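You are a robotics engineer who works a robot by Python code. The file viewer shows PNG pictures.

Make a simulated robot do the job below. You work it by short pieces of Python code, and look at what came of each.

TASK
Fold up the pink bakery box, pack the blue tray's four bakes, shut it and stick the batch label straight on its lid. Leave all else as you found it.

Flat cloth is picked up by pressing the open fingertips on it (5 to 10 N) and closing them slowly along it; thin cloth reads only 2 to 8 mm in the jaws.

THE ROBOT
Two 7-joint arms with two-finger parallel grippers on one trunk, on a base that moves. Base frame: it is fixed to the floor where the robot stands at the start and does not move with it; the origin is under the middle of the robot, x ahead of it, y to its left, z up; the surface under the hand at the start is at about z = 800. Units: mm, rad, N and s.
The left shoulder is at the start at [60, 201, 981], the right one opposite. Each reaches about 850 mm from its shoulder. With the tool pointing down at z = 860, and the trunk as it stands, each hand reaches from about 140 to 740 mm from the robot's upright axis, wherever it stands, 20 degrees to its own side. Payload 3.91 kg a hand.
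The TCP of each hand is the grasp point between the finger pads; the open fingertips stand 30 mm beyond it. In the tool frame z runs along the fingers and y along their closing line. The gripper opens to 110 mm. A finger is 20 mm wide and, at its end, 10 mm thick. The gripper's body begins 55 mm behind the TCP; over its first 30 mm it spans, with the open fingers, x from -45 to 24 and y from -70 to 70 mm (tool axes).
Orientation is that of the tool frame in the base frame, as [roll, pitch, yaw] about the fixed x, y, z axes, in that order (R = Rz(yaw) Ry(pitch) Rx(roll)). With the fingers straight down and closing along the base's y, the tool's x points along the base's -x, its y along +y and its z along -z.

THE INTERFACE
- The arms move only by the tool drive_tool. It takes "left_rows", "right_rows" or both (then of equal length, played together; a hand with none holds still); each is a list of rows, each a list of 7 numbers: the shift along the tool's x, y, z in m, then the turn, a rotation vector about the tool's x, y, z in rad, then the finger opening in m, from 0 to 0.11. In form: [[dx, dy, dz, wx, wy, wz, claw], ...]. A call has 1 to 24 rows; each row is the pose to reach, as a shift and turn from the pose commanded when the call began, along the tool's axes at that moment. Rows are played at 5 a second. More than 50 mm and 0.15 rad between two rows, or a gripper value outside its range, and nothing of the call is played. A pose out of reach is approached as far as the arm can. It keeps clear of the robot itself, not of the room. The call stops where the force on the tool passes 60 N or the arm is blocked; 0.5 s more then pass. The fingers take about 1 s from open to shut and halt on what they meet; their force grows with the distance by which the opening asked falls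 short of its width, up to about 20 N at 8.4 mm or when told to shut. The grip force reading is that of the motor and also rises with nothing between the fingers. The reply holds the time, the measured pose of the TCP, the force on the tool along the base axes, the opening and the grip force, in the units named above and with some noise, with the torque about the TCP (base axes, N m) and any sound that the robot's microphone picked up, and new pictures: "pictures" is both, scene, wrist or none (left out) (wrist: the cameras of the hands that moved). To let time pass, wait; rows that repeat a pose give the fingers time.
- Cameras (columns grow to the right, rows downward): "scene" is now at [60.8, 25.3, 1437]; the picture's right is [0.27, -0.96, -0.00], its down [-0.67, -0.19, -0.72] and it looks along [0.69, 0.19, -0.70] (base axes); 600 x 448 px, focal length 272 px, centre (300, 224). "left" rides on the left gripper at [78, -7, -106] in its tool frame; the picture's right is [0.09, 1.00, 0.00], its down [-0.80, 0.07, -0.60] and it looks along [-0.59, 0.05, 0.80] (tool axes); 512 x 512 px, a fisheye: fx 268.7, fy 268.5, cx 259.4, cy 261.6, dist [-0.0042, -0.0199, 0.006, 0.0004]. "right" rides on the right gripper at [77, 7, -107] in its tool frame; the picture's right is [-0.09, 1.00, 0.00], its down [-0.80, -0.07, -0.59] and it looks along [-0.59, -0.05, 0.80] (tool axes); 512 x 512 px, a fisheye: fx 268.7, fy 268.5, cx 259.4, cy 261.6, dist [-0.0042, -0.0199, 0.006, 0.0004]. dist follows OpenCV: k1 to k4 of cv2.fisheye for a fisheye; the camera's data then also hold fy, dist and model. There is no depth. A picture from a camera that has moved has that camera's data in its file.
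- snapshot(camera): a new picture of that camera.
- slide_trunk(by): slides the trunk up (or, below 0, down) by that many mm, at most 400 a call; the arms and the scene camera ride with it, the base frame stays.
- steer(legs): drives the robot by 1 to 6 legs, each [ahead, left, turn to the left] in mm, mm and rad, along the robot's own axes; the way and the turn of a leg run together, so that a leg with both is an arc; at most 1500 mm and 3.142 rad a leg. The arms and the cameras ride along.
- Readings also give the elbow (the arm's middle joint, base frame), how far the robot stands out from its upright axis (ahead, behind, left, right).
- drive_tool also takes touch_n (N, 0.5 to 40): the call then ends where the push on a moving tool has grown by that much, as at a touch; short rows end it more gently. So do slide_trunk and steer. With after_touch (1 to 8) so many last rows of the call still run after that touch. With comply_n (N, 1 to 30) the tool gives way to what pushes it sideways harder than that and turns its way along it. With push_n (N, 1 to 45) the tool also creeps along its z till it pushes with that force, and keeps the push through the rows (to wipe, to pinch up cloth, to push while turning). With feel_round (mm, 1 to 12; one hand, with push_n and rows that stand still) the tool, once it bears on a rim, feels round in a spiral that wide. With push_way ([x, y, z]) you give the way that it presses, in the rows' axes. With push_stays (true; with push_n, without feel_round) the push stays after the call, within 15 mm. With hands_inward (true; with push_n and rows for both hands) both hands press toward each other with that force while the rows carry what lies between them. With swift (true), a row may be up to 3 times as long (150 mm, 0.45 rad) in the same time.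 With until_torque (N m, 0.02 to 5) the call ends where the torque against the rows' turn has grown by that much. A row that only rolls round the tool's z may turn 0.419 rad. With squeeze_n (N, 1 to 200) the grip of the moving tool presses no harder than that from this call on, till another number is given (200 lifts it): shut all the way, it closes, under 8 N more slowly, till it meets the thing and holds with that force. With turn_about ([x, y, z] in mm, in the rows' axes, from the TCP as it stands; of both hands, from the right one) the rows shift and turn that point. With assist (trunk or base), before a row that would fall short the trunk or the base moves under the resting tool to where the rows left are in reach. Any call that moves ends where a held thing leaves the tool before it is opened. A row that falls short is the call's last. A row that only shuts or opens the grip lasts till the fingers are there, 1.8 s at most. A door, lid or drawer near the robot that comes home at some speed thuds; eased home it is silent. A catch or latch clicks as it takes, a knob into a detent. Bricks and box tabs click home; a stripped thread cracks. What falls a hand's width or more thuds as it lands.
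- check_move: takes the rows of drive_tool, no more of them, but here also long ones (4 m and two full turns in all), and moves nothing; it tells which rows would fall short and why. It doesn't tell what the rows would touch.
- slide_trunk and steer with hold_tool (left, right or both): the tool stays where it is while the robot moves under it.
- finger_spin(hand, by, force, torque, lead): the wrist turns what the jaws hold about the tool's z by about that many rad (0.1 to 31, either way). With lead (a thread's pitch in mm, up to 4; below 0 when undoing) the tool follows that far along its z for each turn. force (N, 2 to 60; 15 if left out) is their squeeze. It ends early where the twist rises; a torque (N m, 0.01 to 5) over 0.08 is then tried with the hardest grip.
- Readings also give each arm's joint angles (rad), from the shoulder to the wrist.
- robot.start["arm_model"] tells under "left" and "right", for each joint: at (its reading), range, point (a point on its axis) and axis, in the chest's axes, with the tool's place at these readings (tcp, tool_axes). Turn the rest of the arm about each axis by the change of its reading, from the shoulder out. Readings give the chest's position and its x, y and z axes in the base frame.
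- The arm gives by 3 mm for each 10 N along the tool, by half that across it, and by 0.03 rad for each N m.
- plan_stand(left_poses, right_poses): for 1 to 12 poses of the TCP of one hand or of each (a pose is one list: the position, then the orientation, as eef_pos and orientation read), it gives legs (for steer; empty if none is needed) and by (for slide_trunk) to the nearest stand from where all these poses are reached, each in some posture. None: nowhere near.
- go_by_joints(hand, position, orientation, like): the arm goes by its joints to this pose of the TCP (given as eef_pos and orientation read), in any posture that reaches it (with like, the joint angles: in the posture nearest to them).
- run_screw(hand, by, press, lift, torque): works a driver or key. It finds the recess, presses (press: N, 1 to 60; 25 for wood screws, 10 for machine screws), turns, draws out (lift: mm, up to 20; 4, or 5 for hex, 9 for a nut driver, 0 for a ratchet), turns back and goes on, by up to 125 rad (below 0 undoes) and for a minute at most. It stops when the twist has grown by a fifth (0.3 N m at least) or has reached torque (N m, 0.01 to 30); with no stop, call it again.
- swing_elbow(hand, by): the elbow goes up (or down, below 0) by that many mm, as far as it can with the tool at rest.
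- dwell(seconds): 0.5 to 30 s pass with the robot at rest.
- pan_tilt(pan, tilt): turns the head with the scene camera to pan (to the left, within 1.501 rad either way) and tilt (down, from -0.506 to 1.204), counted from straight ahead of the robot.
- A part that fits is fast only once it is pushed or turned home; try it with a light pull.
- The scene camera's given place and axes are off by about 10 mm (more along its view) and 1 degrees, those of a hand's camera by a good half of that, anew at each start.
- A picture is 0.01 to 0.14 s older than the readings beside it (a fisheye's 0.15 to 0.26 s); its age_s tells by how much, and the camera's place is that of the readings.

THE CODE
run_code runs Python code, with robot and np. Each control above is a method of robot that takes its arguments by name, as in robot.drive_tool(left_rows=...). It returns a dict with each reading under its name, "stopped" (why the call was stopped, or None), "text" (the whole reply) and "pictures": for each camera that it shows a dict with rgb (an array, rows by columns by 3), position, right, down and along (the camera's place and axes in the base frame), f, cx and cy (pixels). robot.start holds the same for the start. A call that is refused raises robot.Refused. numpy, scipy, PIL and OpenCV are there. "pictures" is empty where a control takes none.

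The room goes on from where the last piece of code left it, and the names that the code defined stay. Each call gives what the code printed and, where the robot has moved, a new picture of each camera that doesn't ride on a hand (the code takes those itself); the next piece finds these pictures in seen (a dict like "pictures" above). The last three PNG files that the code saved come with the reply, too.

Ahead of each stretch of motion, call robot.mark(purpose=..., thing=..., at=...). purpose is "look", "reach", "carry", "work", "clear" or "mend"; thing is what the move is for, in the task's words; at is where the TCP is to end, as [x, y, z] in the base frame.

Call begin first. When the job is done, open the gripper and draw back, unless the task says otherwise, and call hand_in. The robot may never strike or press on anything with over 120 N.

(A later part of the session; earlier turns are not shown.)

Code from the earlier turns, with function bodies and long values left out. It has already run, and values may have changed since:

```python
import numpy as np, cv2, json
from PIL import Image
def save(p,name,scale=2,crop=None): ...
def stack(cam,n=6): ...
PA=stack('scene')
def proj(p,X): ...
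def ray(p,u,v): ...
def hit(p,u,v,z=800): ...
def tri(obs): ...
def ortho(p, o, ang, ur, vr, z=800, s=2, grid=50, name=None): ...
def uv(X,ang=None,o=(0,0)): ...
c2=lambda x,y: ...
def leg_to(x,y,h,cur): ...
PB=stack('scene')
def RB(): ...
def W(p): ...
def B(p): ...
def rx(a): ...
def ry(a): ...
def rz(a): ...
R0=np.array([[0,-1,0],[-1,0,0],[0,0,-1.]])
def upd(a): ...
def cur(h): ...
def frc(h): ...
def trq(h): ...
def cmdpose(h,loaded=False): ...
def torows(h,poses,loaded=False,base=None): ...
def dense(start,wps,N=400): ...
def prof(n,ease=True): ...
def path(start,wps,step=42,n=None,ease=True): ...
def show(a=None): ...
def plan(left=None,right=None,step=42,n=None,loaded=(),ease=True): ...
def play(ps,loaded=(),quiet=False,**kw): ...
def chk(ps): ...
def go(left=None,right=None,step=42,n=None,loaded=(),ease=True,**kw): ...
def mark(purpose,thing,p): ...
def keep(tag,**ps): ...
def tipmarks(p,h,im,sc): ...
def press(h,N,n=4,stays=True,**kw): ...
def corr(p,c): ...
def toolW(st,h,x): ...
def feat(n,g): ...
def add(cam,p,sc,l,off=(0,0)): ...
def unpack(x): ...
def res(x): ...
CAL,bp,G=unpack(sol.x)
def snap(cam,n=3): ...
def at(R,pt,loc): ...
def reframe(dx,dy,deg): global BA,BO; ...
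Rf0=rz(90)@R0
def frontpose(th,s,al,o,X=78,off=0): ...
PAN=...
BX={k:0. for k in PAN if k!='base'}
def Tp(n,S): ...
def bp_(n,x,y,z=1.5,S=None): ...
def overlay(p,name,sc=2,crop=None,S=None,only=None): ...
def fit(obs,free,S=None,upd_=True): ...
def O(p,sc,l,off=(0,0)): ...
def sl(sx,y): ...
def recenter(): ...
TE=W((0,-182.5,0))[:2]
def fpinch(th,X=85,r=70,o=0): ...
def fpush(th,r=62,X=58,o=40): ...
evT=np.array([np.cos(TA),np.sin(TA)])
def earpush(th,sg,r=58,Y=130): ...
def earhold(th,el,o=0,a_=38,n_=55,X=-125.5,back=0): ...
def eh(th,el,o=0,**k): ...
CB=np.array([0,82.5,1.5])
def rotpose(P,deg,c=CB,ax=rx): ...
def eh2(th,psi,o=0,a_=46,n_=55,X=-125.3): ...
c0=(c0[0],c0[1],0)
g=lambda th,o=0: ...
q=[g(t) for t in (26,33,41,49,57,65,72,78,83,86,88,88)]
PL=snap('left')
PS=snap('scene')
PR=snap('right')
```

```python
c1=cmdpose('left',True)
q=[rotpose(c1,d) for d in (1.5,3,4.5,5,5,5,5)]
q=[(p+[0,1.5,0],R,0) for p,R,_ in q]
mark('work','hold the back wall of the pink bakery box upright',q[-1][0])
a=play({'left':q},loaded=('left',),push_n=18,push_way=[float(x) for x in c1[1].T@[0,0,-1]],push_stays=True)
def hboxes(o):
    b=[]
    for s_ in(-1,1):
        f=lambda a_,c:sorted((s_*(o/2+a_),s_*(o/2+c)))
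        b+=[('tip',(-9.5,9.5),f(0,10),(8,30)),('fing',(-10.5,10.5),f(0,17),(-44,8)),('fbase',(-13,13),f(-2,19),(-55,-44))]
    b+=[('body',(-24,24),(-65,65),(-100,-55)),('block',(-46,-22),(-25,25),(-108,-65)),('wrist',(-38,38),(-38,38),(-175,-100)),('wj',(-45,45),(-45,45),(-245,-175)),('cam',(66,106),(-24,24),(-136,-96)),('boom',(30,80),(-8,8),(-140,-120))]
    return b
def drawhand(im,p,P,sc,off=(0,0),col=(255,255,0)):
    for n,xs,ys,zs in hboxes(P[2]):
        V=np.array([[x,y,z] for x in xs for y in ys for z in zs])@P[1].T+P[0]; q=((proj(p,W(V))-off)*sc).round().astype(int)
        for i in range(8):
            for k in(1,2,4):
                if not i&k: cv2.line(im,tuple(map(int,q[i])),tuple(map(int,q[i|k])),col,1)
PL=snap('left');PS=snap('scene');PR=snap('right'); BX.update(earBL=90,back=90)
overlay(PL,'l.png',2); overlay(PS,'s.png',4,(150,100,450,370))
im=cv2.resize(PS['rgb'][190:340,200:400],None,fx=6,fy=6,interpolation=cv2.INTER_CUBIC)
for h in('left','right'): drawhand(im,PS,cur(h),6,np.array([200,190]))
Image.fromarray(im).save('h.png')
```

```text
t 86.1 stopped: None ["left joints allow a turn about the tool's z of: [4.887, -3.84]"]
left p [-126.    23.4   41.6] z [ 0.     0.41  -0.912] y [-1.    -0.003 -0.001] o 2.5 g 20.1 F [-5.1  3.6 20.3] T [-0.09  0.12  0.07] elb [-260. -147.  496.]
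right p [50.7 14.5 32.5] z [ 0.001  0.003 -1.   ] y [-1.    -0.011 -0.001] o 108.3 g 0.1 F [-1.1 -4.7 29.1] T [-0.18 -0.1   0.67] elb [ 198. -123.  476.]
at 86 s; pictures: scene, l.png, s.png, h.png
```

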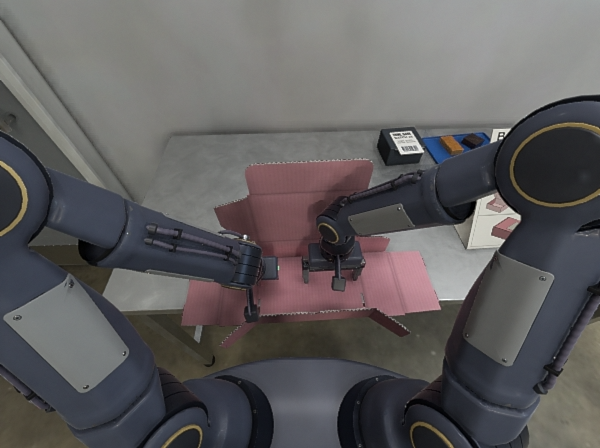

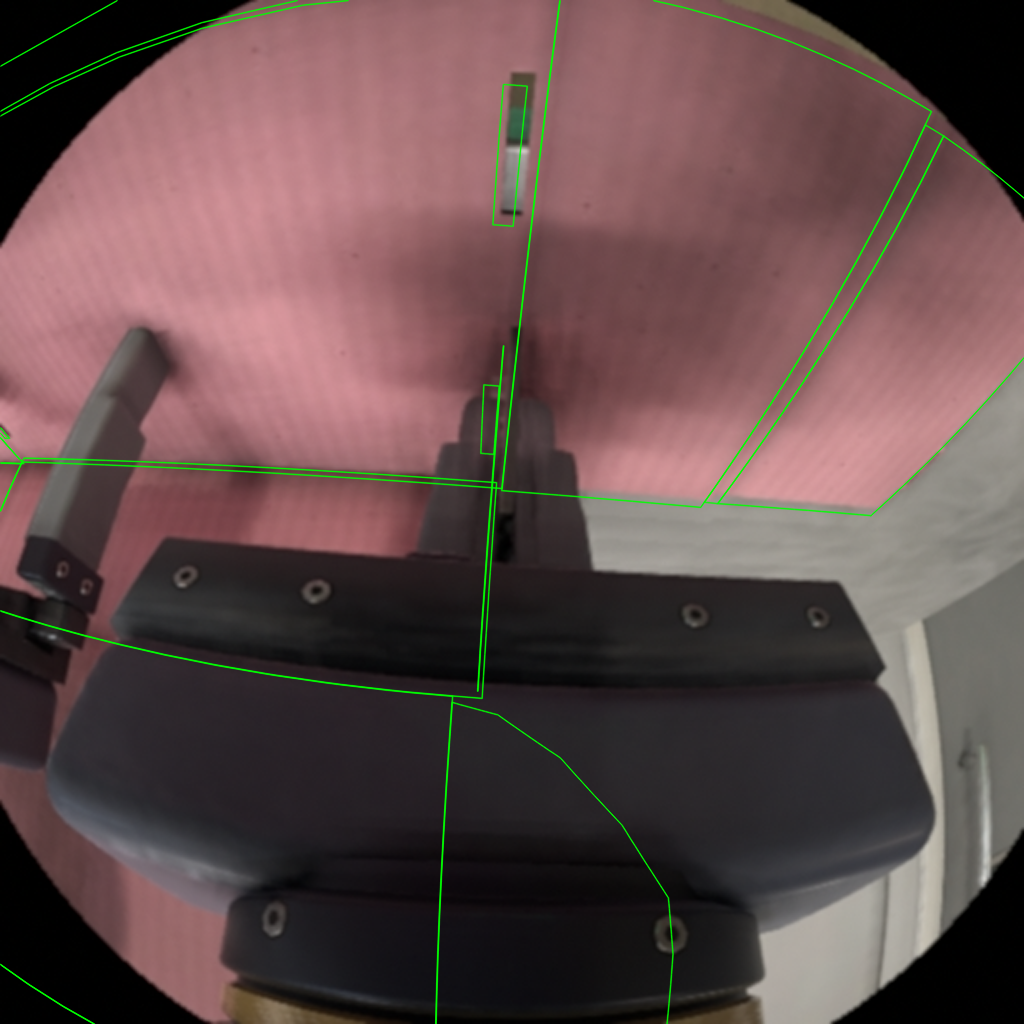

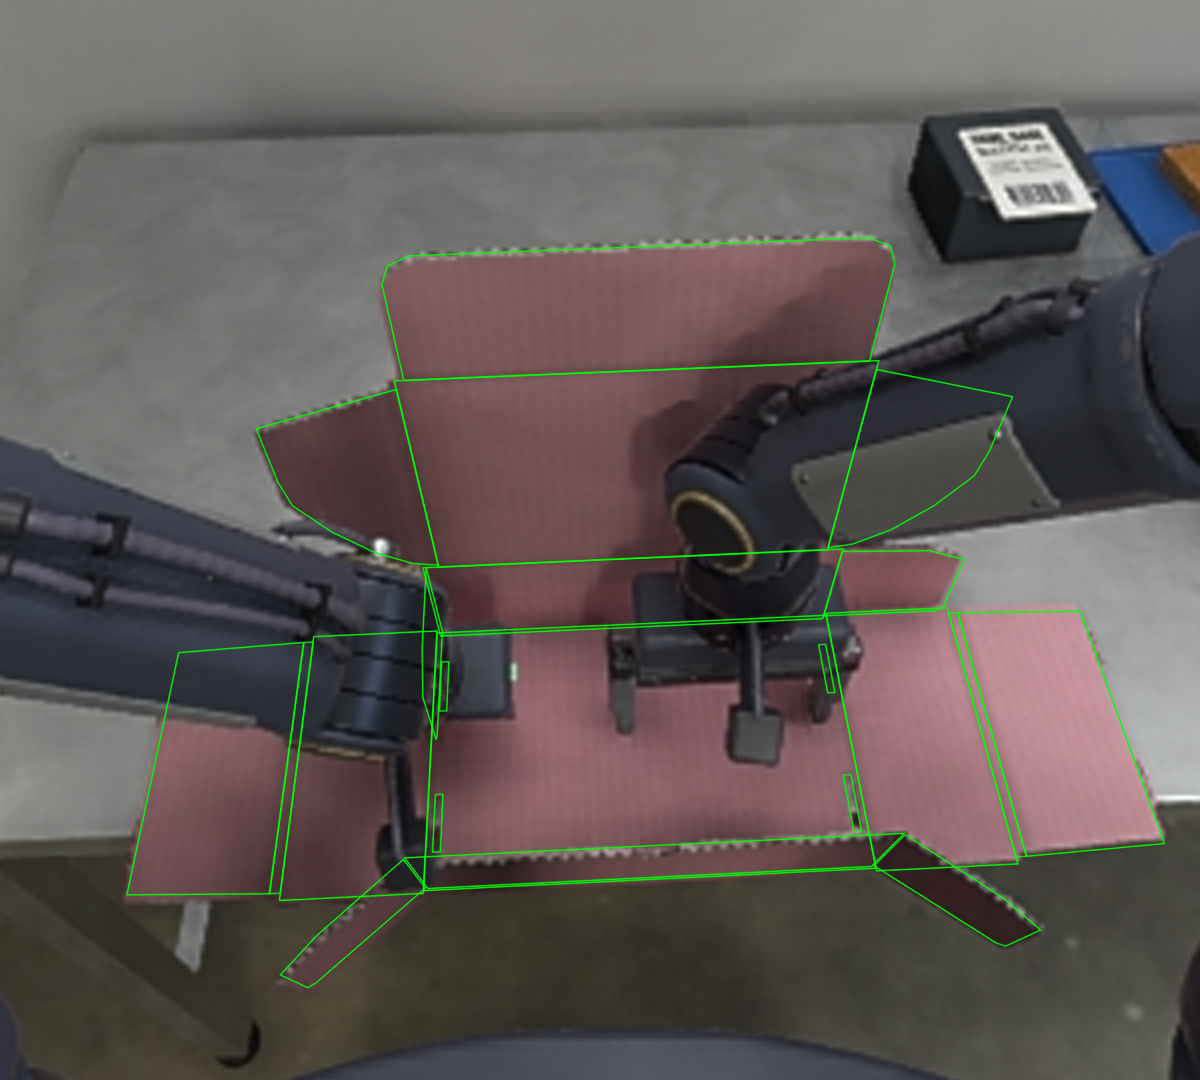

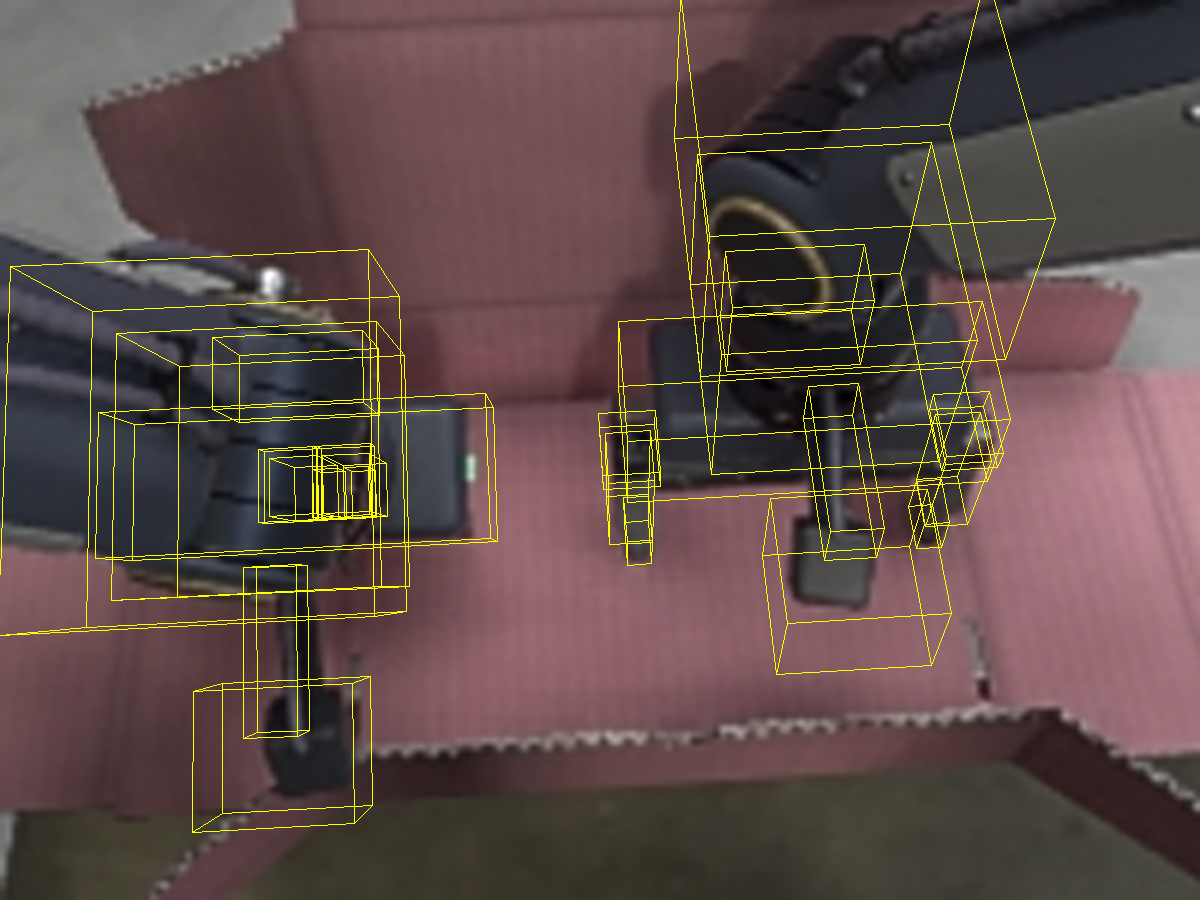

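```python
def hboxes(o):
    b=[]
    for s_,nm in((-1,'-'),(1,'+')):
        f=lambda a_,c:sorted((s_*(o/2+a_),s_*(o/2+c)))
        b+=[('tip'+nm,(-9.5,9.5),f(0,9),(8,30)),('fing'+nm,(-10.5,10.5),f(0,16),(-44,8)),('fbase'+nm,(-13,13),f(-2,17),(-55,-44))]
    b+=[('body',(-24,24),(-59,59),(-100,-55)),('block',(-46,-22),(-22,22),(-108,-65)),('wrist',(-36,36),(-36,36),(-175,-100)),('wj',(-42,42),(-42,42),(-245,-175)),('cam',(66,102),(-22,22),(-132,-96)),('boom',(30,80),(-12,12),(-140,-120))]
    return b
from matplotlib.path import Path as MP
SAMP={}
for n,v in PAN.items():
    P=np.array(v[3],float); g_=np.stack(np.meshgrid(np.arange(P[:,0].min(),P[:,0].max(),4),np.arange(P[:,1].min(),P[:,1].max(),4)),-1).reshape(-1,2)
    e_=np.concatenate([np.linspace(a_,b,max(2,int(np.linalg.norm(b-a_)/2))) for a_,b in zip(P,np.roll(P,-1,0))])
    SAMP[n]=np.c_[np.r_[g_[MP(P).contains_points(g_)],e_],np.zeros(MP(P).contains_points(g_).sum()+len(e_))]
def boxd(X,xs,ys,zs):
    lo=np.array([xs[0],ys[0],zs[0]]);hi=np.array([xs[1],ys[1],zs[1]]); d=np.maximum(lo-X,X-hi)
    return np.where((d<0).all(1),d.max(1),np.linalg.norm(np.maximum(d,0),axis=1))
def clear(P,S=None,thr=8,skip=(),extra=None):
    S=S or BX; out=[]; hb=hboxes(P[2])
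    cl={n:(SAMP[n]@Tp(n,S)[0].T+Tp(n,S)[1]) for n in PAN if n not in skip}
    if extra: cl.update(extra)
    for n,X in cl.items():
        X=(X-P[0])@P[1]; ds=[(boxd(X,*b[1:]).min()-1.5,b[0]) for b in hb]; d,part=min(ds)
        if d<thr: out.append(f'{n}:{part}:{d:.0f}')
    for b in hb:
        V=np.array([[x,y,z] for x in b[1] for y in b[2] for z in b[3]])@P[1].T+P[0]; V=V[V[:,1]>EDGE]
        if len(V) and V[:,2].min()<thr: out.append(f'table:{b[0]}:{V[:,2].min():.0f}')
    return out
EDGE=B(np.r_[TE,800])[1]; print('table edge Y',EDGE)
def handpts(P):
    return np.concatenate([np.array([[x,y,z] for x in np.linspace(*b[1],4) for y in np.linspace(*b[2],5) for z in np.linspace(*b[3],4)]) for b in hboxes(P[2])])@P[1].T+P[0]
def touchpose(panel,S,fx,fy,R,o,ref,parts,gap=0,side=-1):
    # tool point ref goes over flat point (fx,fy) of the panel, then along the normal until the given hand parts just touch
    Rp_,t=Tp(panel,S); n=side*Rp_[:,2]; Q=Rp_@[fx,fy,0]+t; p=at(R,Q,ref)
    pts=np.concatenate([np.array([[x,y,z] for x in b[1] for y in b[2] for z in np.linspace(*b[3],12)]) for b in hboxes(o) if b[0] in parts])@R.T+p
    loc=(pts-t)@Rp_; ins=MP(np.array(PAN[panel][3],float)).contains_points(loc[:,:2])
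    d=((pts-Q)@n)[ins].min(); return (p+n*(1.5+gap-d),R,o)
BX.update(x=-1.3,y=-1.5,yaw=0.5); recenter()
ALLF=('tip-','tip+','fing-','fing+')
def earBR(e,gap=0):
    R=rx(np.interp(e,[20,90,140],[0,12,26]))@ry(np.interp(e,[20,90,170],[45,28,12]))@Rf0
    return touchpose('earBR',dict(BX,earBR=e),124.8+np.interp(e,[0,60],[48,55]),82.5+np.interp(e,[0,90],[32,38]),R,0,(0,0,28),ALLF,gap)
ex={'L':handpts(cur('left'))}
for e in(0,20,40,60,80,100,120,140,160,170):
    P=earBR(e); print(e,P[0].round(),clear(P,dict(BX,earBR=e),thr=12,extra=ex))
def earFR(e,gap=0):
    o=np.interp(e,[-20,0,30,60,90,120,150,170],[0,6,45,72,80,76,52,34])
    return touchpose('earFR',dict(BX,earFR=e),124.8+54,-82.5-34,Rf0,o,(0,-o/2-5,28),('tip-','fing-'),gap)
for e in(-37,-20,0,30,60,90,120,150,165):
    P=earFR(e); print(e,P[0].round(),round(P[2]),clear(P,dict(BX,earFR=e,earBR=86),thr=12,extra=ex))
chk(plan(right=[earFR(e) for e in(-37,0,30,60,90,120,150)]))
chk(plan(right=[((250,20,90),ry(35)@rz(70)@R0,20)]+[earBR(e) for e in(0,40,80,120,170)]))
```

```text
Traceback (most recent call last):
  File "code41", line 9, in <module>
    from matplotlib.path import Path as MP
ModuleNotFoundError: No module named 'matplotlib'
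at 86 s; pictures: none, as the robot has not moved
```

```python
def inpoly(P,X):
    P=np.asarray(P,float); x,y=X[:,0],X[:,1]; c=np.zeros(len(X),bool)
    for (x1,y1),(x2,y2) in zip(P,np.roll(P,-1,0)):
        if y1!=y2: c^=((y1>y)!=(y2>y))&(x<(x2-x1)*(y-y1)/(y2-y1)+x1)
    return c
SAMP={}
for n,v in PAN.items():
    P=np.array(v[3],float); g_=np.stack(np.meshgrid(np.arange(P[:,0].min(),P[:,0].max(),4),np.arange(P[:,1].min(),P[:,1].max(),4)),-1).reshape(-1,2)
    e_=np.concatenate([np.linspace(a_,b,max(2,int(np.linalg.norm(b-a_)/2))) for a_,b in zip(P,np.roll(P,-1,0))])
    A=np.r_[g_[inpoly(P,g_)],e_]; SAMP[n]=np.c_[A,np.zeros(len(A))]
def boxd(X,xs,ys,zs):
    lo=np.array([xs[0],ys[0],zs[0]]);hi=np.array([xs[1],ys[1],zs[1]]); d=np.maximum(lo-X,X-hi)
    return np.where((d<0).all(1),d.max(1),np.linalg.norm(np.maximum(d,0),axis=1))
def clear(P,S=None,thr=8,skip=(),extra=None):
    S=S or BX; out=[]; hb=hboxes(P[2])
    cl={n:(SAMP[n]@Tp(n,S)[0].T+Tp(n,S)[1]) for n in PAN if n not in skip}
    if extra: cl.update(extra)
    for n,X in cl.items():
        X=(X-P[0])@P[1]; ds=[(boxd(X,*b[1:]).min()-1.5,b[0]) for b in hb]; d,part=min(ds)
        if d<thr: out.append(f'{n}:{part}:{d:.0f}')
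    for b in hb:
        V=np.array([[x,y,z] for x in b[1] for y in b[2] for z in b[3]])@P[1].T+P[0]; V=V[(W(V)[:,:2]-TE)@evT>0]
        if len(V) and V[:,2].min()<thr: out.append(f'table:{b[0]}:{V[:,2].min():.0f}')
    return out
def handpts(P):
    return np.concatenate([np.array([[x,y,z] for x in np.linspace(*b[1],4) for y in np.linspace(*b[2],5) for z in np.linspace(*b[3],4)]) for b in hboxes(P[2])])@P[1].T+P[0]
def touchpose(panel,S,fx,fy,R,o,ref,parts,gap=0,side=-1):
    Rp_,t=Tp(panel,S); n=side*Rp_[:,2]; Q=Rp_@[fx,fy,0]+t; p=at(R,Q,ref)
    pts=np.concatenate([np.array([[x,y,z] for x in b[1] for y in b[2] for z in np.linspace(*b[3],12)]) for b in hboxes(o) if b[0] in parts])@R.T+p
    loc=(pts-t)@Rp_; ins=inpoly(PAN[panel][3],loc[:,:2])
    d=((pts-Q)@n)[ins].min(); return (p+n*(1.5+gap-d),R,o)
BX.update(x=-1.3,y=-1.5,yaw=0.5); recenter(); print('edge',B(np.r_[TE,800]))
ALLF=('tip-','tip+','fing-','fing+')
def earBR(e,gap=0):
    R=rx(np.interp(e,[20,90,140],[0,12,26]))@ry(np.interp(e,[20,90,170],[45,28,12]))@Rf0
    return touchpose('earBR',dict(BX,earBR=e),124.8+np.interp(e,[0,60],[48,55]),82.5+np.interp(e,[0,90],[32,38]),R,0,(0,0,28),ALLF,gap)
ex={'L':handpts(cur('left'))}
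for e in(0,20,40,60,80,100,120,140,160,170):
    P=earBR(e); print(e,P[0].round(),clear(P,dict(BX,earBR=e),thr=12,extra=ex))
def earFR(e,gap=0):
    o=np.interp(e,[-20,0,30,60,90,120,150,170],[0,6,45,72,80,76,52,34])
    return touchpose('earFR',dict(BX,earFR=e),124.8+54,-82.5-34,Rf0,o,(0,-o/2-5,28),('tip-','fing-'),gap)
for e in(-37,-20,0,30,60,90,120,150,165):
    P=earFR(e); print(e,P[0].round(),round(P[2]),clear(P,dict(BX,earFR=e,earBR=86),thr=12,extra=ex))
chk(plan(right=[((120,-60,140),rz(60)@R0,20)]+[earFR(e) for e in(-37,0,30,60,90,120,150)]))
chk(plan(right=[((250,20,90),ry(35)@rz(70)@R0,20)]+[earBR(e) for e in(0,40,80,120,170)]))
```

```text
edge [ -5.33515241 -42.83631638   0.        ]
0 [193. 100.  53.] ['earBR:fing+:0']
20 [197.  79.  55.] ['earBR:fing+:1']
40 [192.  58.  58.] ['earBR:tip+:0']
60 [181.  39.  60.] ['earBR:tip+:1']
80 [161.  26.  63.] ['wingR:body:7', 'earBR:tip+:0']
100 [140.  20.  64.] ['earBR:tip-:0']
120 [120.  19.  64.] ['earBR:tip-:0']
140 [100.  25.  63.] ['earBR:tip-:1']
160 [84. 40. 64.] ['lid:body:9', 'wingR:body:9', 'earBR:tip-:1']
170 [78. 50. 64.] ['back:tip-:9', 'lid:body:-1', 'wingR:body:1', 'earBR:tip-:1']
-37 [ 156. -140.   57.] 0 ['earFR:fing-:-0']
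-20 [ 169. -128.   59.] 0 ['earFR:fing-:0']
0 [ 179. -112.   61.] 6 ['earFR:fing-:-0']
30 [ 182. -105.   64.] 45 ['earFR:fing-:-0']
60 [168. -90.  68.] 72 ['earFR:fing-:0']
90 [137. -78.  70.] 80 ['earFR:fing-:0']
120 [108. -77.  70.] 76 ['earFR:tip-:1']
150 [ 83. -82.  68.] 52 ['earFR:tip-:0']
165 [ 75. -88.  66.] 38 ['earFR:tip-:1']
18 rows; every row is in reach
25 rows; every row is in reach
at 86 s; pictures: scene
```

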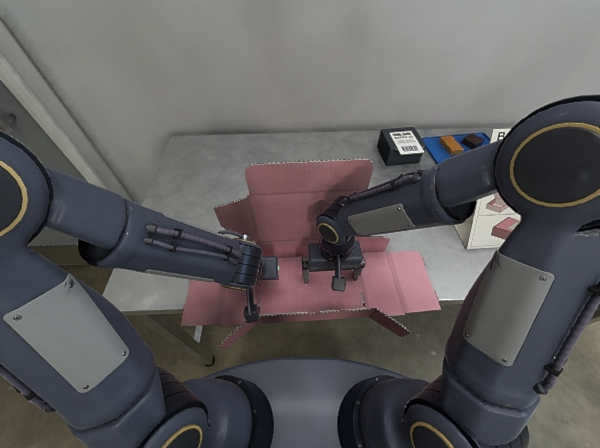

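```python
def earBR(e,gap=0):
    R=rx(np.interp(e,[20,90,140,170],[0,14,27,33]))@ry(np.interp(e,[20,90,170],[45,30,12]))@Rf0
    return touchpose('earBR',dict(BX,earBR=e),124.8+np.interp(e,[0,60],[48,55]),82.5+np.interp(e,[0,90],[32,38]),R,0,(0,0,28),ALLF,gap)
def scan(q,S=None,thr=6,**k):
    for i,P in enumerate(q):
        c=clear(P,S[i] if isinstance(S,list) else S,thr,**k)
        if c: print(i,P[0].round(),c)
P=earBR(0,7)
w=[((56,10,70),R0,100),((160,-5,100),ry(15)@rz(45)@R0,40),((262,25,75),ry(42)@rz(85)@R0,0),((262,95,58),P[1],0),(P[0]+[25,2,0],P[1],0),P]
ps=plan(right=w,loaded=('right',),step=45); scan(ps['right'],extra=ex); chk(ps)
es=[0,10,24,40,57,74,91,108,124,139,151,159]
q=[earBR(e) for e in es]; scan(q+[earBR(172)],[dict(BX,earBR=e) for e in es+[172]],skip=('earBR',),extra=ex)
```

```text
22 rows; every row is in reach
5 [168.  29.  61.] ['wingR:body:6']
at 86 s; pictures: scene
```

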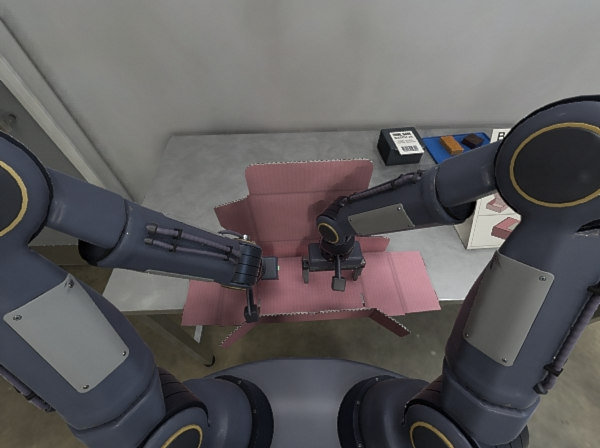

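```python
cPA=corr(PA,CAL['scene']); cPB=corr(PB,CAL['scene'])
cTL=tri([(cPA,230+35/7,180+130/7),(cPB,1233/2.5,322/2.5)]); cBL=tri([(cPA,230+122/7,180+978/7),(cPB,1170/2.5,621/2.5)])
cBR=hit(cPA,230+1270/7,180+862/7,cBL[2]); cTR=cTL+cBR-cBL
print(B(cTL).round(),B(cBL).round(),B(cBR).round(), 'foot',B(hit(cPB,1101/2.5,493/2.5,803)).round())
def cardpts(): return B(np.array([cBL+s_*(cBR-cBL)+t*(cTL-cBL) for s_ in np.linspace(0,1,50) for t in np.linspace(0,1,40)]))
ex={'L':handpts(cur('left')),'card':cardpts()}
w=[((56,10,70),R0,100),((160,-5,100),ry(15)@rz(45)@R0,40),((243,30,72),ry(42)@rz(85)@R0,0),((243,95,56),P[1],0),(P[0]+[22,2,0],P[1],0),P]
ps=plan(right=w,loaded=('right',),step=45); scan(ps['right'],extra=ex,thr=14)
mark('reach','back right ear of the pink bakery box',P[0])
a=play(ps,loaded=('right',))
PL=snap('left');PS=snap('scene');PR=snap('right')
overlay(PL,'l.png',2); overlay(PS,'s.png',4,(170,130,500,370)); overlay(PR,'r.png',2)
```

```text
[425. 238. 257.] [423.  80.   4.] [842.  81.   4.] foot [418. 264.   3.]
16 [242.  98.  55.] ['earBR:tip+:12']
17 [209. 109.  53.] ['earBR:fing+:9']
18 [193. 107.  53.] ['earBR:fing+:7']
t 91.0 stopped: None ["right joints allow a turn about the tool's z of: [5.585, -2.094]"]
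left p [-122.7   25.7   41.7] z [ 0.001  0.41  -0.912] y [-1.     0.005  0.001] o 2.5 g 20.0 F [-3.8  0.  16.2] T [0.07 0.06 0.1 ] elb [-265. -142.  492.]
right p [195.3 106.9  50.6] z [-0.703 -0.004 -0.711] y [-0.006 -1.     0.011] o 0.2 g 14.4 F [-0.4 -0.  -0.8] T [-0.02  0.02  0.04] elb [ 364. -122.  404.]
at 91 s; pictures: scene, l.png, s.png, r.png
```

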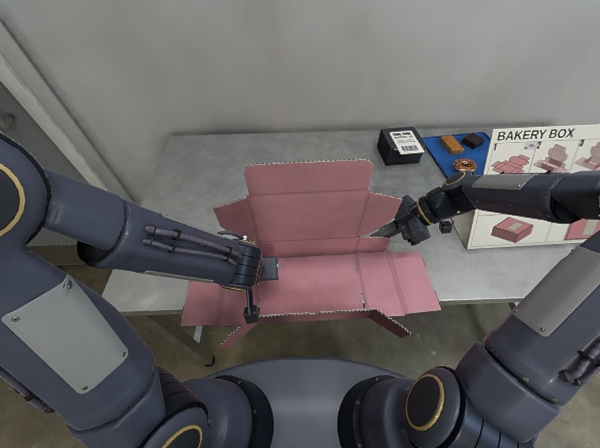

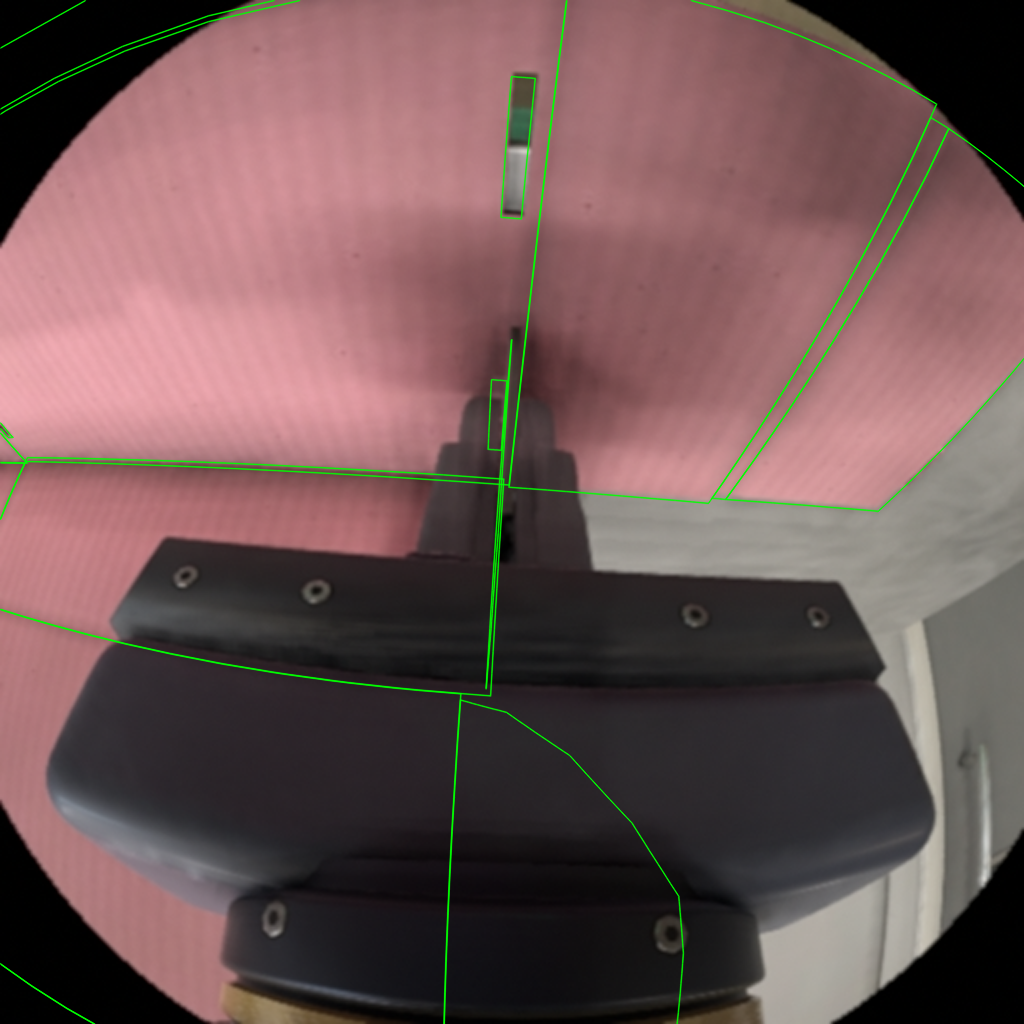

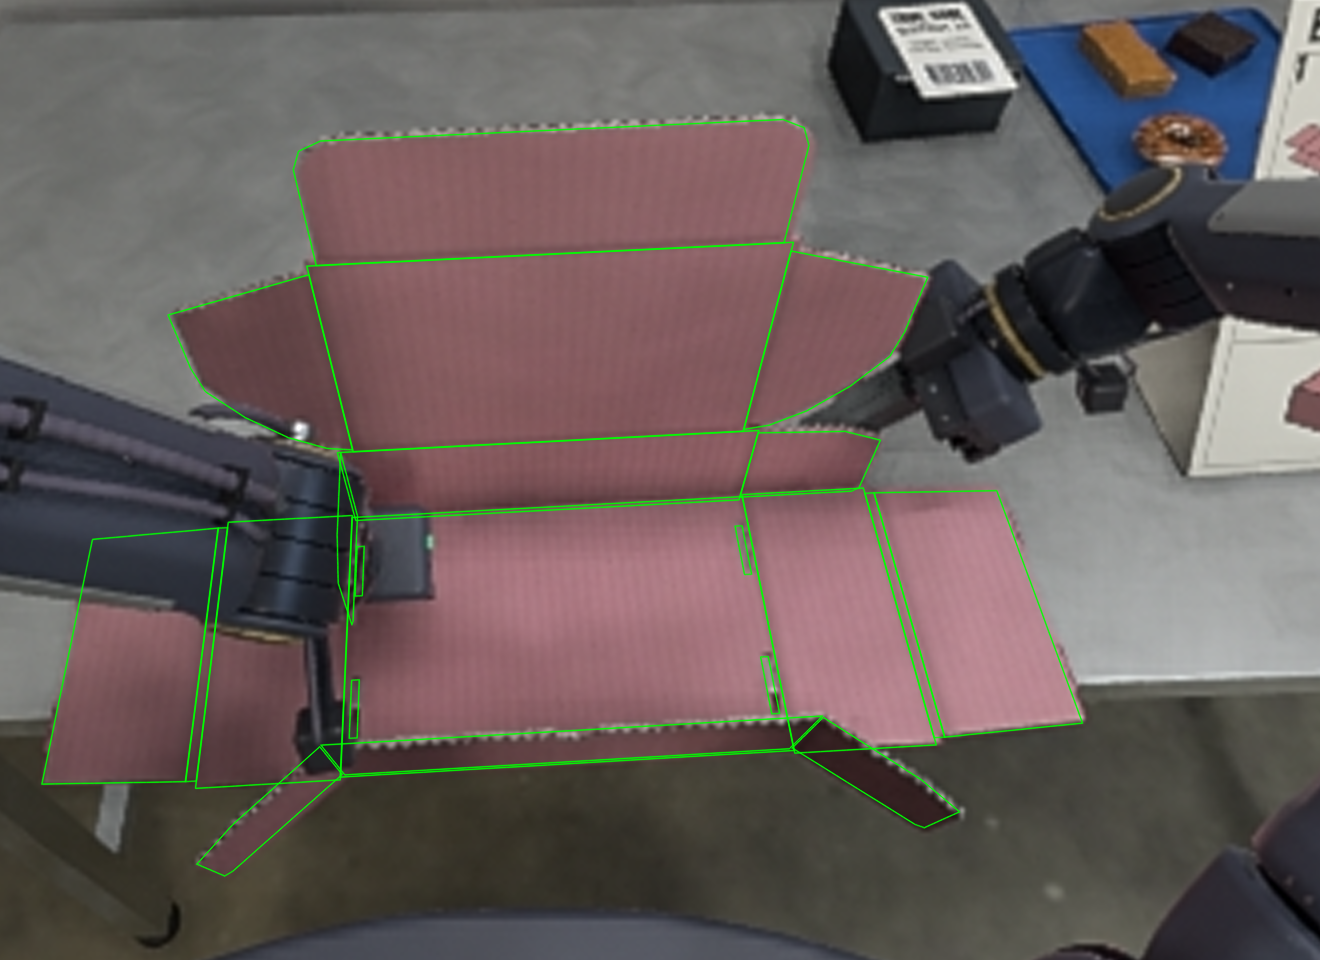

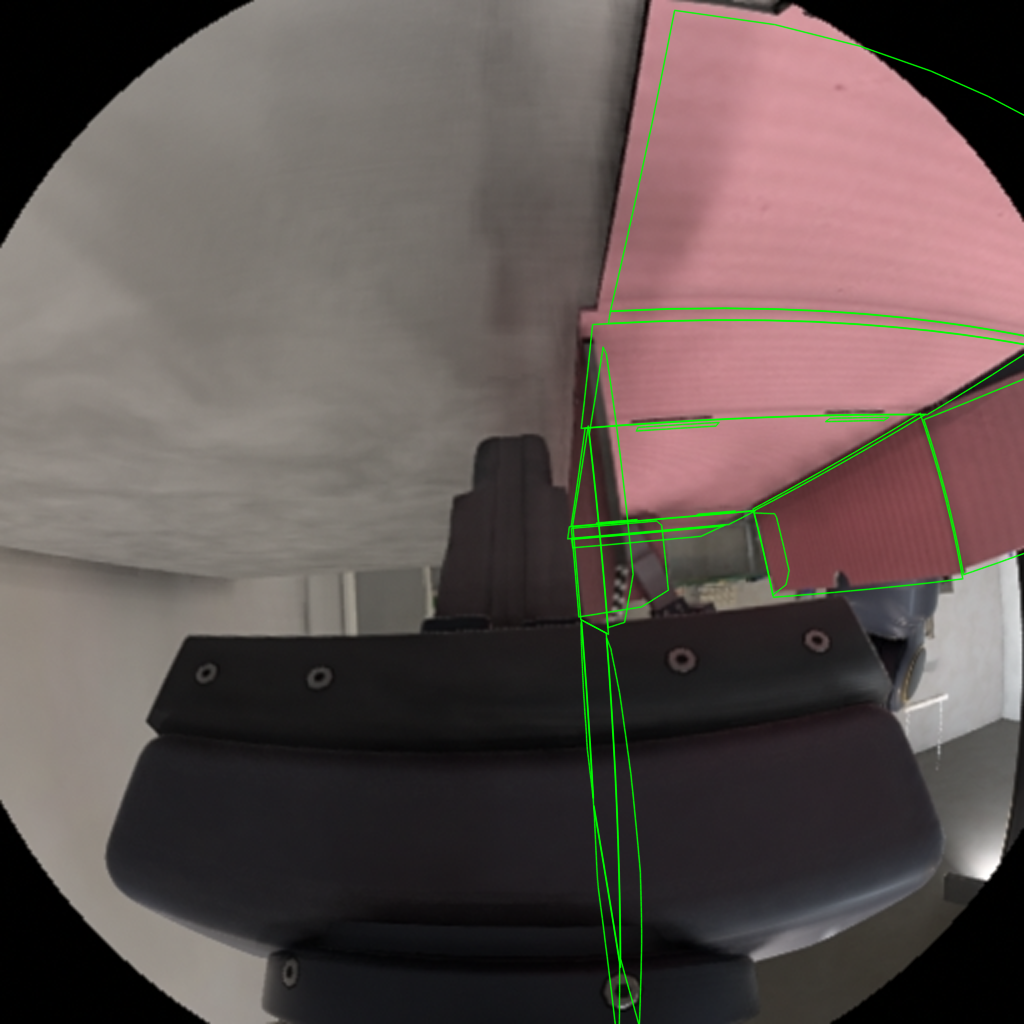

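```python
BX.update(y=1.0,yaw=0.4)
es=[0,10,24,40,57,74,91,108,124,139,151,159]
q=[earBR(e) for e in es]
mark('work','back right ear of the pink bakery box',earBR(170)[0])
a=play({'right':q})
q=[earBR(e) for e in (162,165,168,171,173)]
a=play({'right':q},loaded=('right',),touch_n=3)
PL=snap('left');PS=snap('scene');PR=snap('right'); BX['earBR']=170
overlay(PL,'l.png',2); overlay(PS,'s.png',4,(170,130,500,370)); overlay(PR,'r.png',2)
```

```text
t 93.9 stopped: None ["right joints allow a turn about the tool's z of: [5.934, -2.967]"]
left p [-124.3   23.6   39.6] z [ 0.002  0.415 -0.91 ] y [-1.     0.002 -0.001] o 2.5 g 20.0 F [-3.4 -1.7 19.9] T [0.05 0.07 0.17] elb [-262. -144.  493.]
right p [84.7 38.4 63.1] z [-0.251  0.498 -0.83 ] y [-0.    -0.858 -0.514] o 0.2 g 13.4 F [-0.7 -1.3  0.8] T [-0.02  0.02  0.01] elb [ 213. -199.  506.]
t 94.9 stopped: stopped in row 2 (right hand): the force on the tool changed by as much as was asked; the commanded pose now lies on the row's line, as far along as the tool got ["right joints allow a turn about the tool's z of: [5.934, -2.967]", "stopped in row 2 (right hand): the force on the tool changed by as much as was asked; the commanded pose now lies on the row's line, as far along as the tool got"]
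left p [-124.1   23.8   39.5] z [-0.002  0.414 -0.91 ] y [-1.    -0.003  0.001] o 2.7 g 20.4 F [-2.7 -1.1 19.5] T [-0.06  0.13  0.21] elb [-262. -144.  493.]
right p [84.2 38.8 63. ] z [-0.242  0.497 -0.833] y [ 0.002 -0.859 -0.513] o 0.2 g 13.6 F [ 0.1 -0.6 -0.8] T [-0.02 -0.05 -0.03] elb [ 212. -198.  507.]
at 95 s; pictures: scene, l.png, s.png, r.png
```

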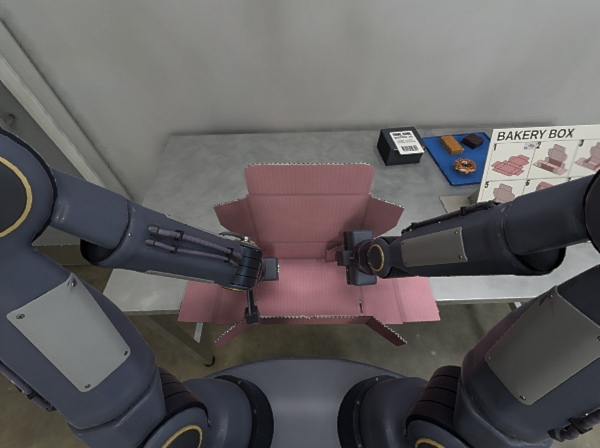

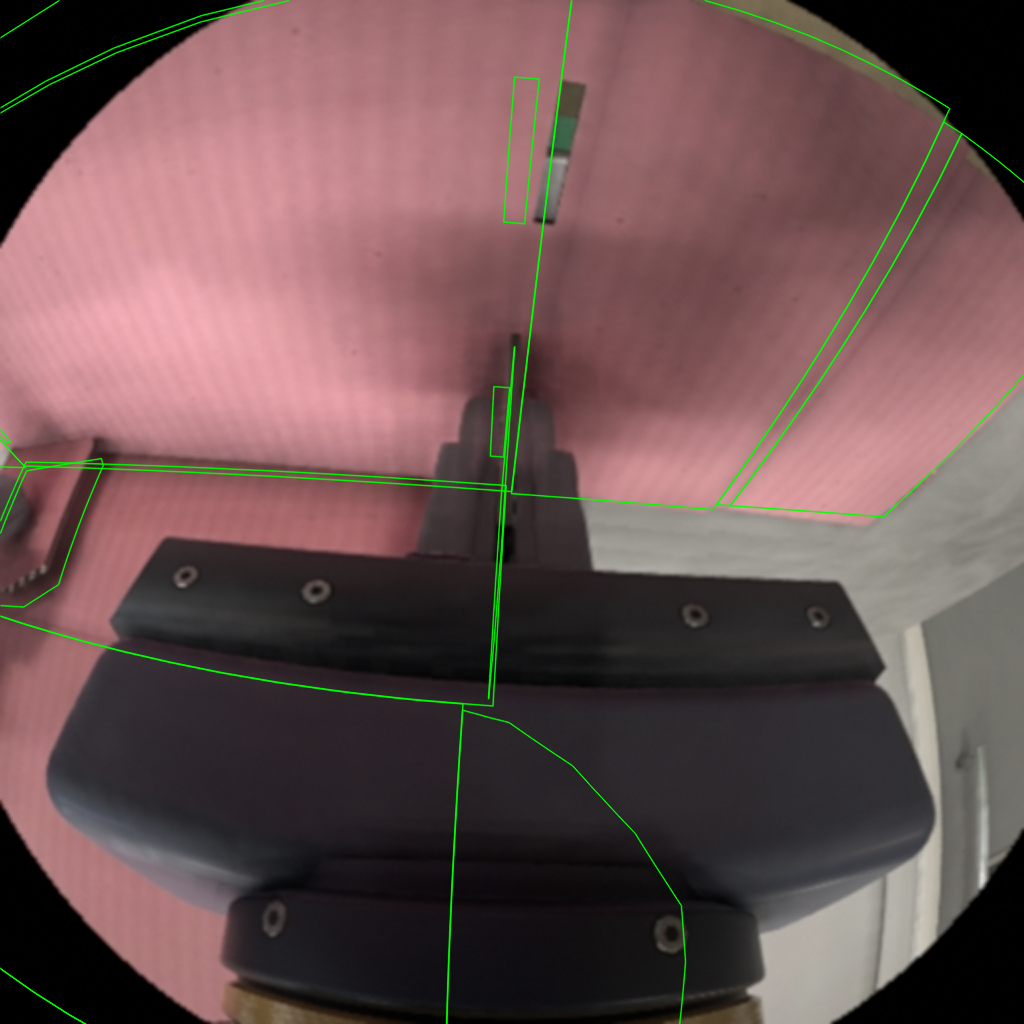

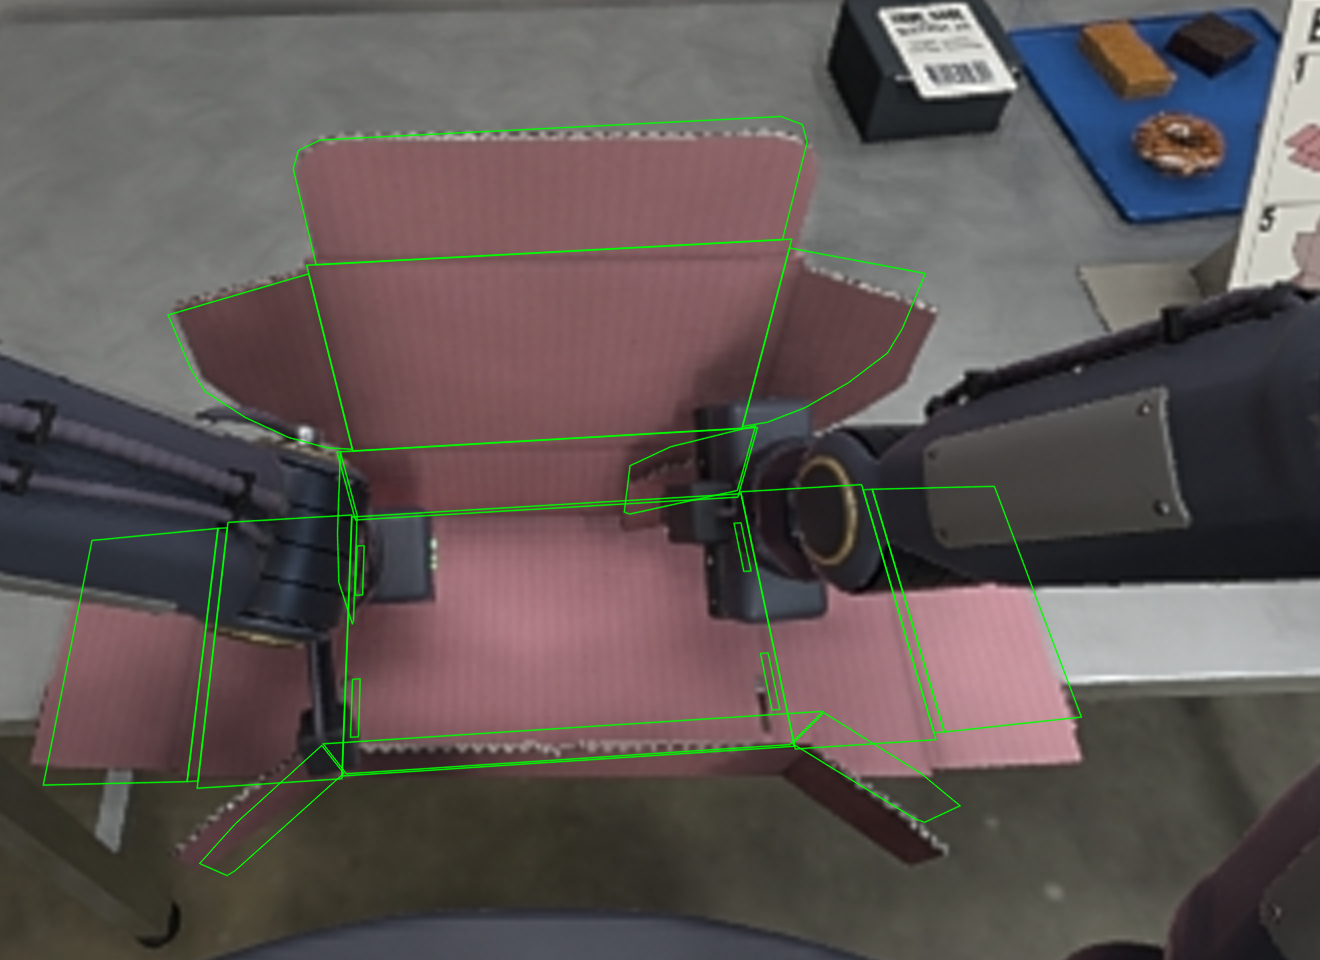

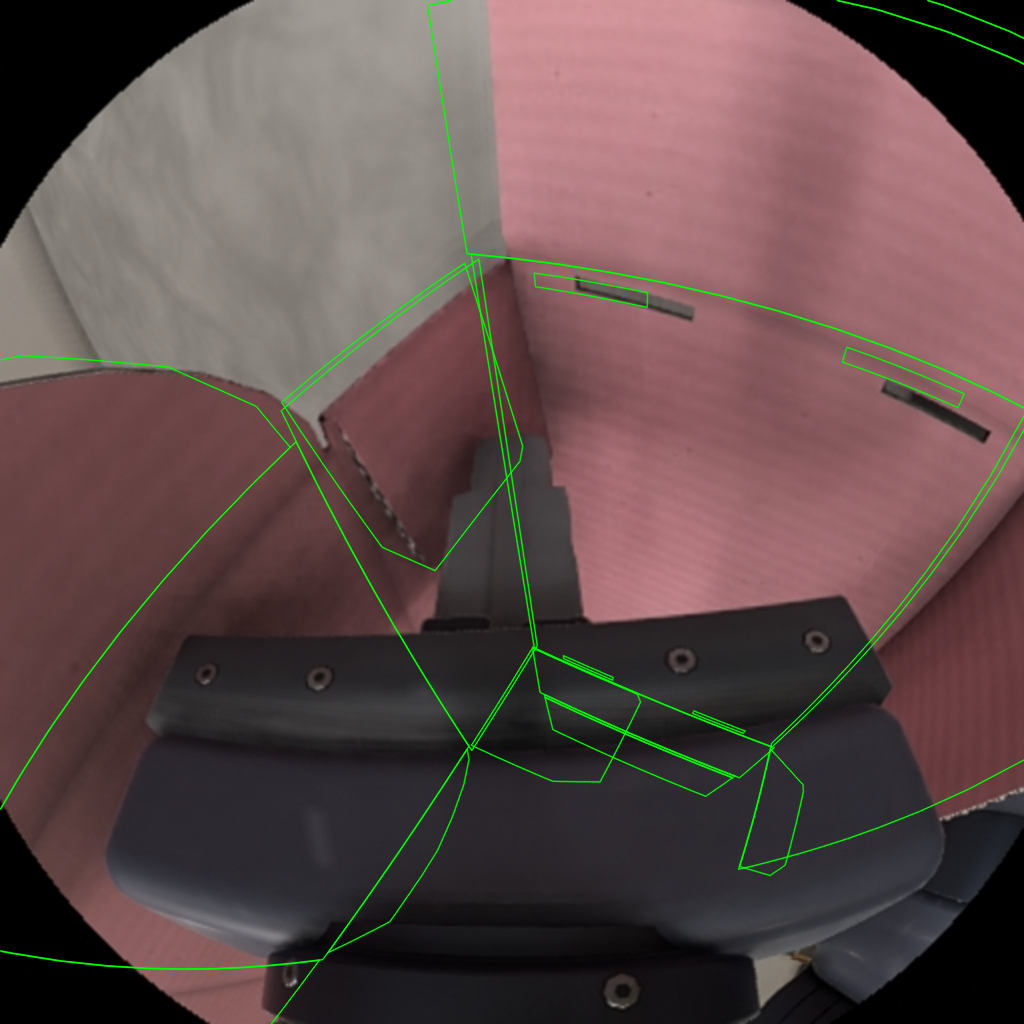

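```python
BX.update(earBR=160,wingR=10)
fit(O(PR,2,[(sl(1,61.1),576,283),(sl(1,26.9),693,315),(sl(1,-26.9),884,385),(sl(1,-61.1),987,437)])
 +O(PL,2,[(sl(-1,-61.1),574,83),(sl(-1,-26.9),544,223),(('innerL',-292.9,76.7),869,525),(('earBR',202,90,0),97,441)])
 +O(PS,4,[(('wingL',-188.6,293,0),172,308),(('wingR',188.6,293,0),937,311),(('lid',111,323),793,256),(('innerL',-292.9,-76.7),33,762),(('innerR',292.9,-76.7),1081,759),(('tuck',0,398,0),555,135),(('earFR',202,-145.4,0),947,853),(('earBR',202,90,0),625,526)],(170,130)),['x','y','yaw','back','earBR','wingR','earFR'])
overlay(PL,'l.png',2); overlay(PS,'s.png',4,(170,130,500,370)); overlay(PR,'r.png',2)
print(clear(cur('right'),thr=10))
```

```text
{'x': -3.6, 'y': -5.4, 'yaw': -2.7, 'back': 90.0, 'earBR': 170.0, 'wingR': 7.6, 'earFR': -39.0} rms 1.7 max 5.1
['back:tip-:9', 'lid:body:6', 'wingR:body:5', 'earBR:tip-:2']
at 95 s; pictures: l.png, s.png, r.png
```

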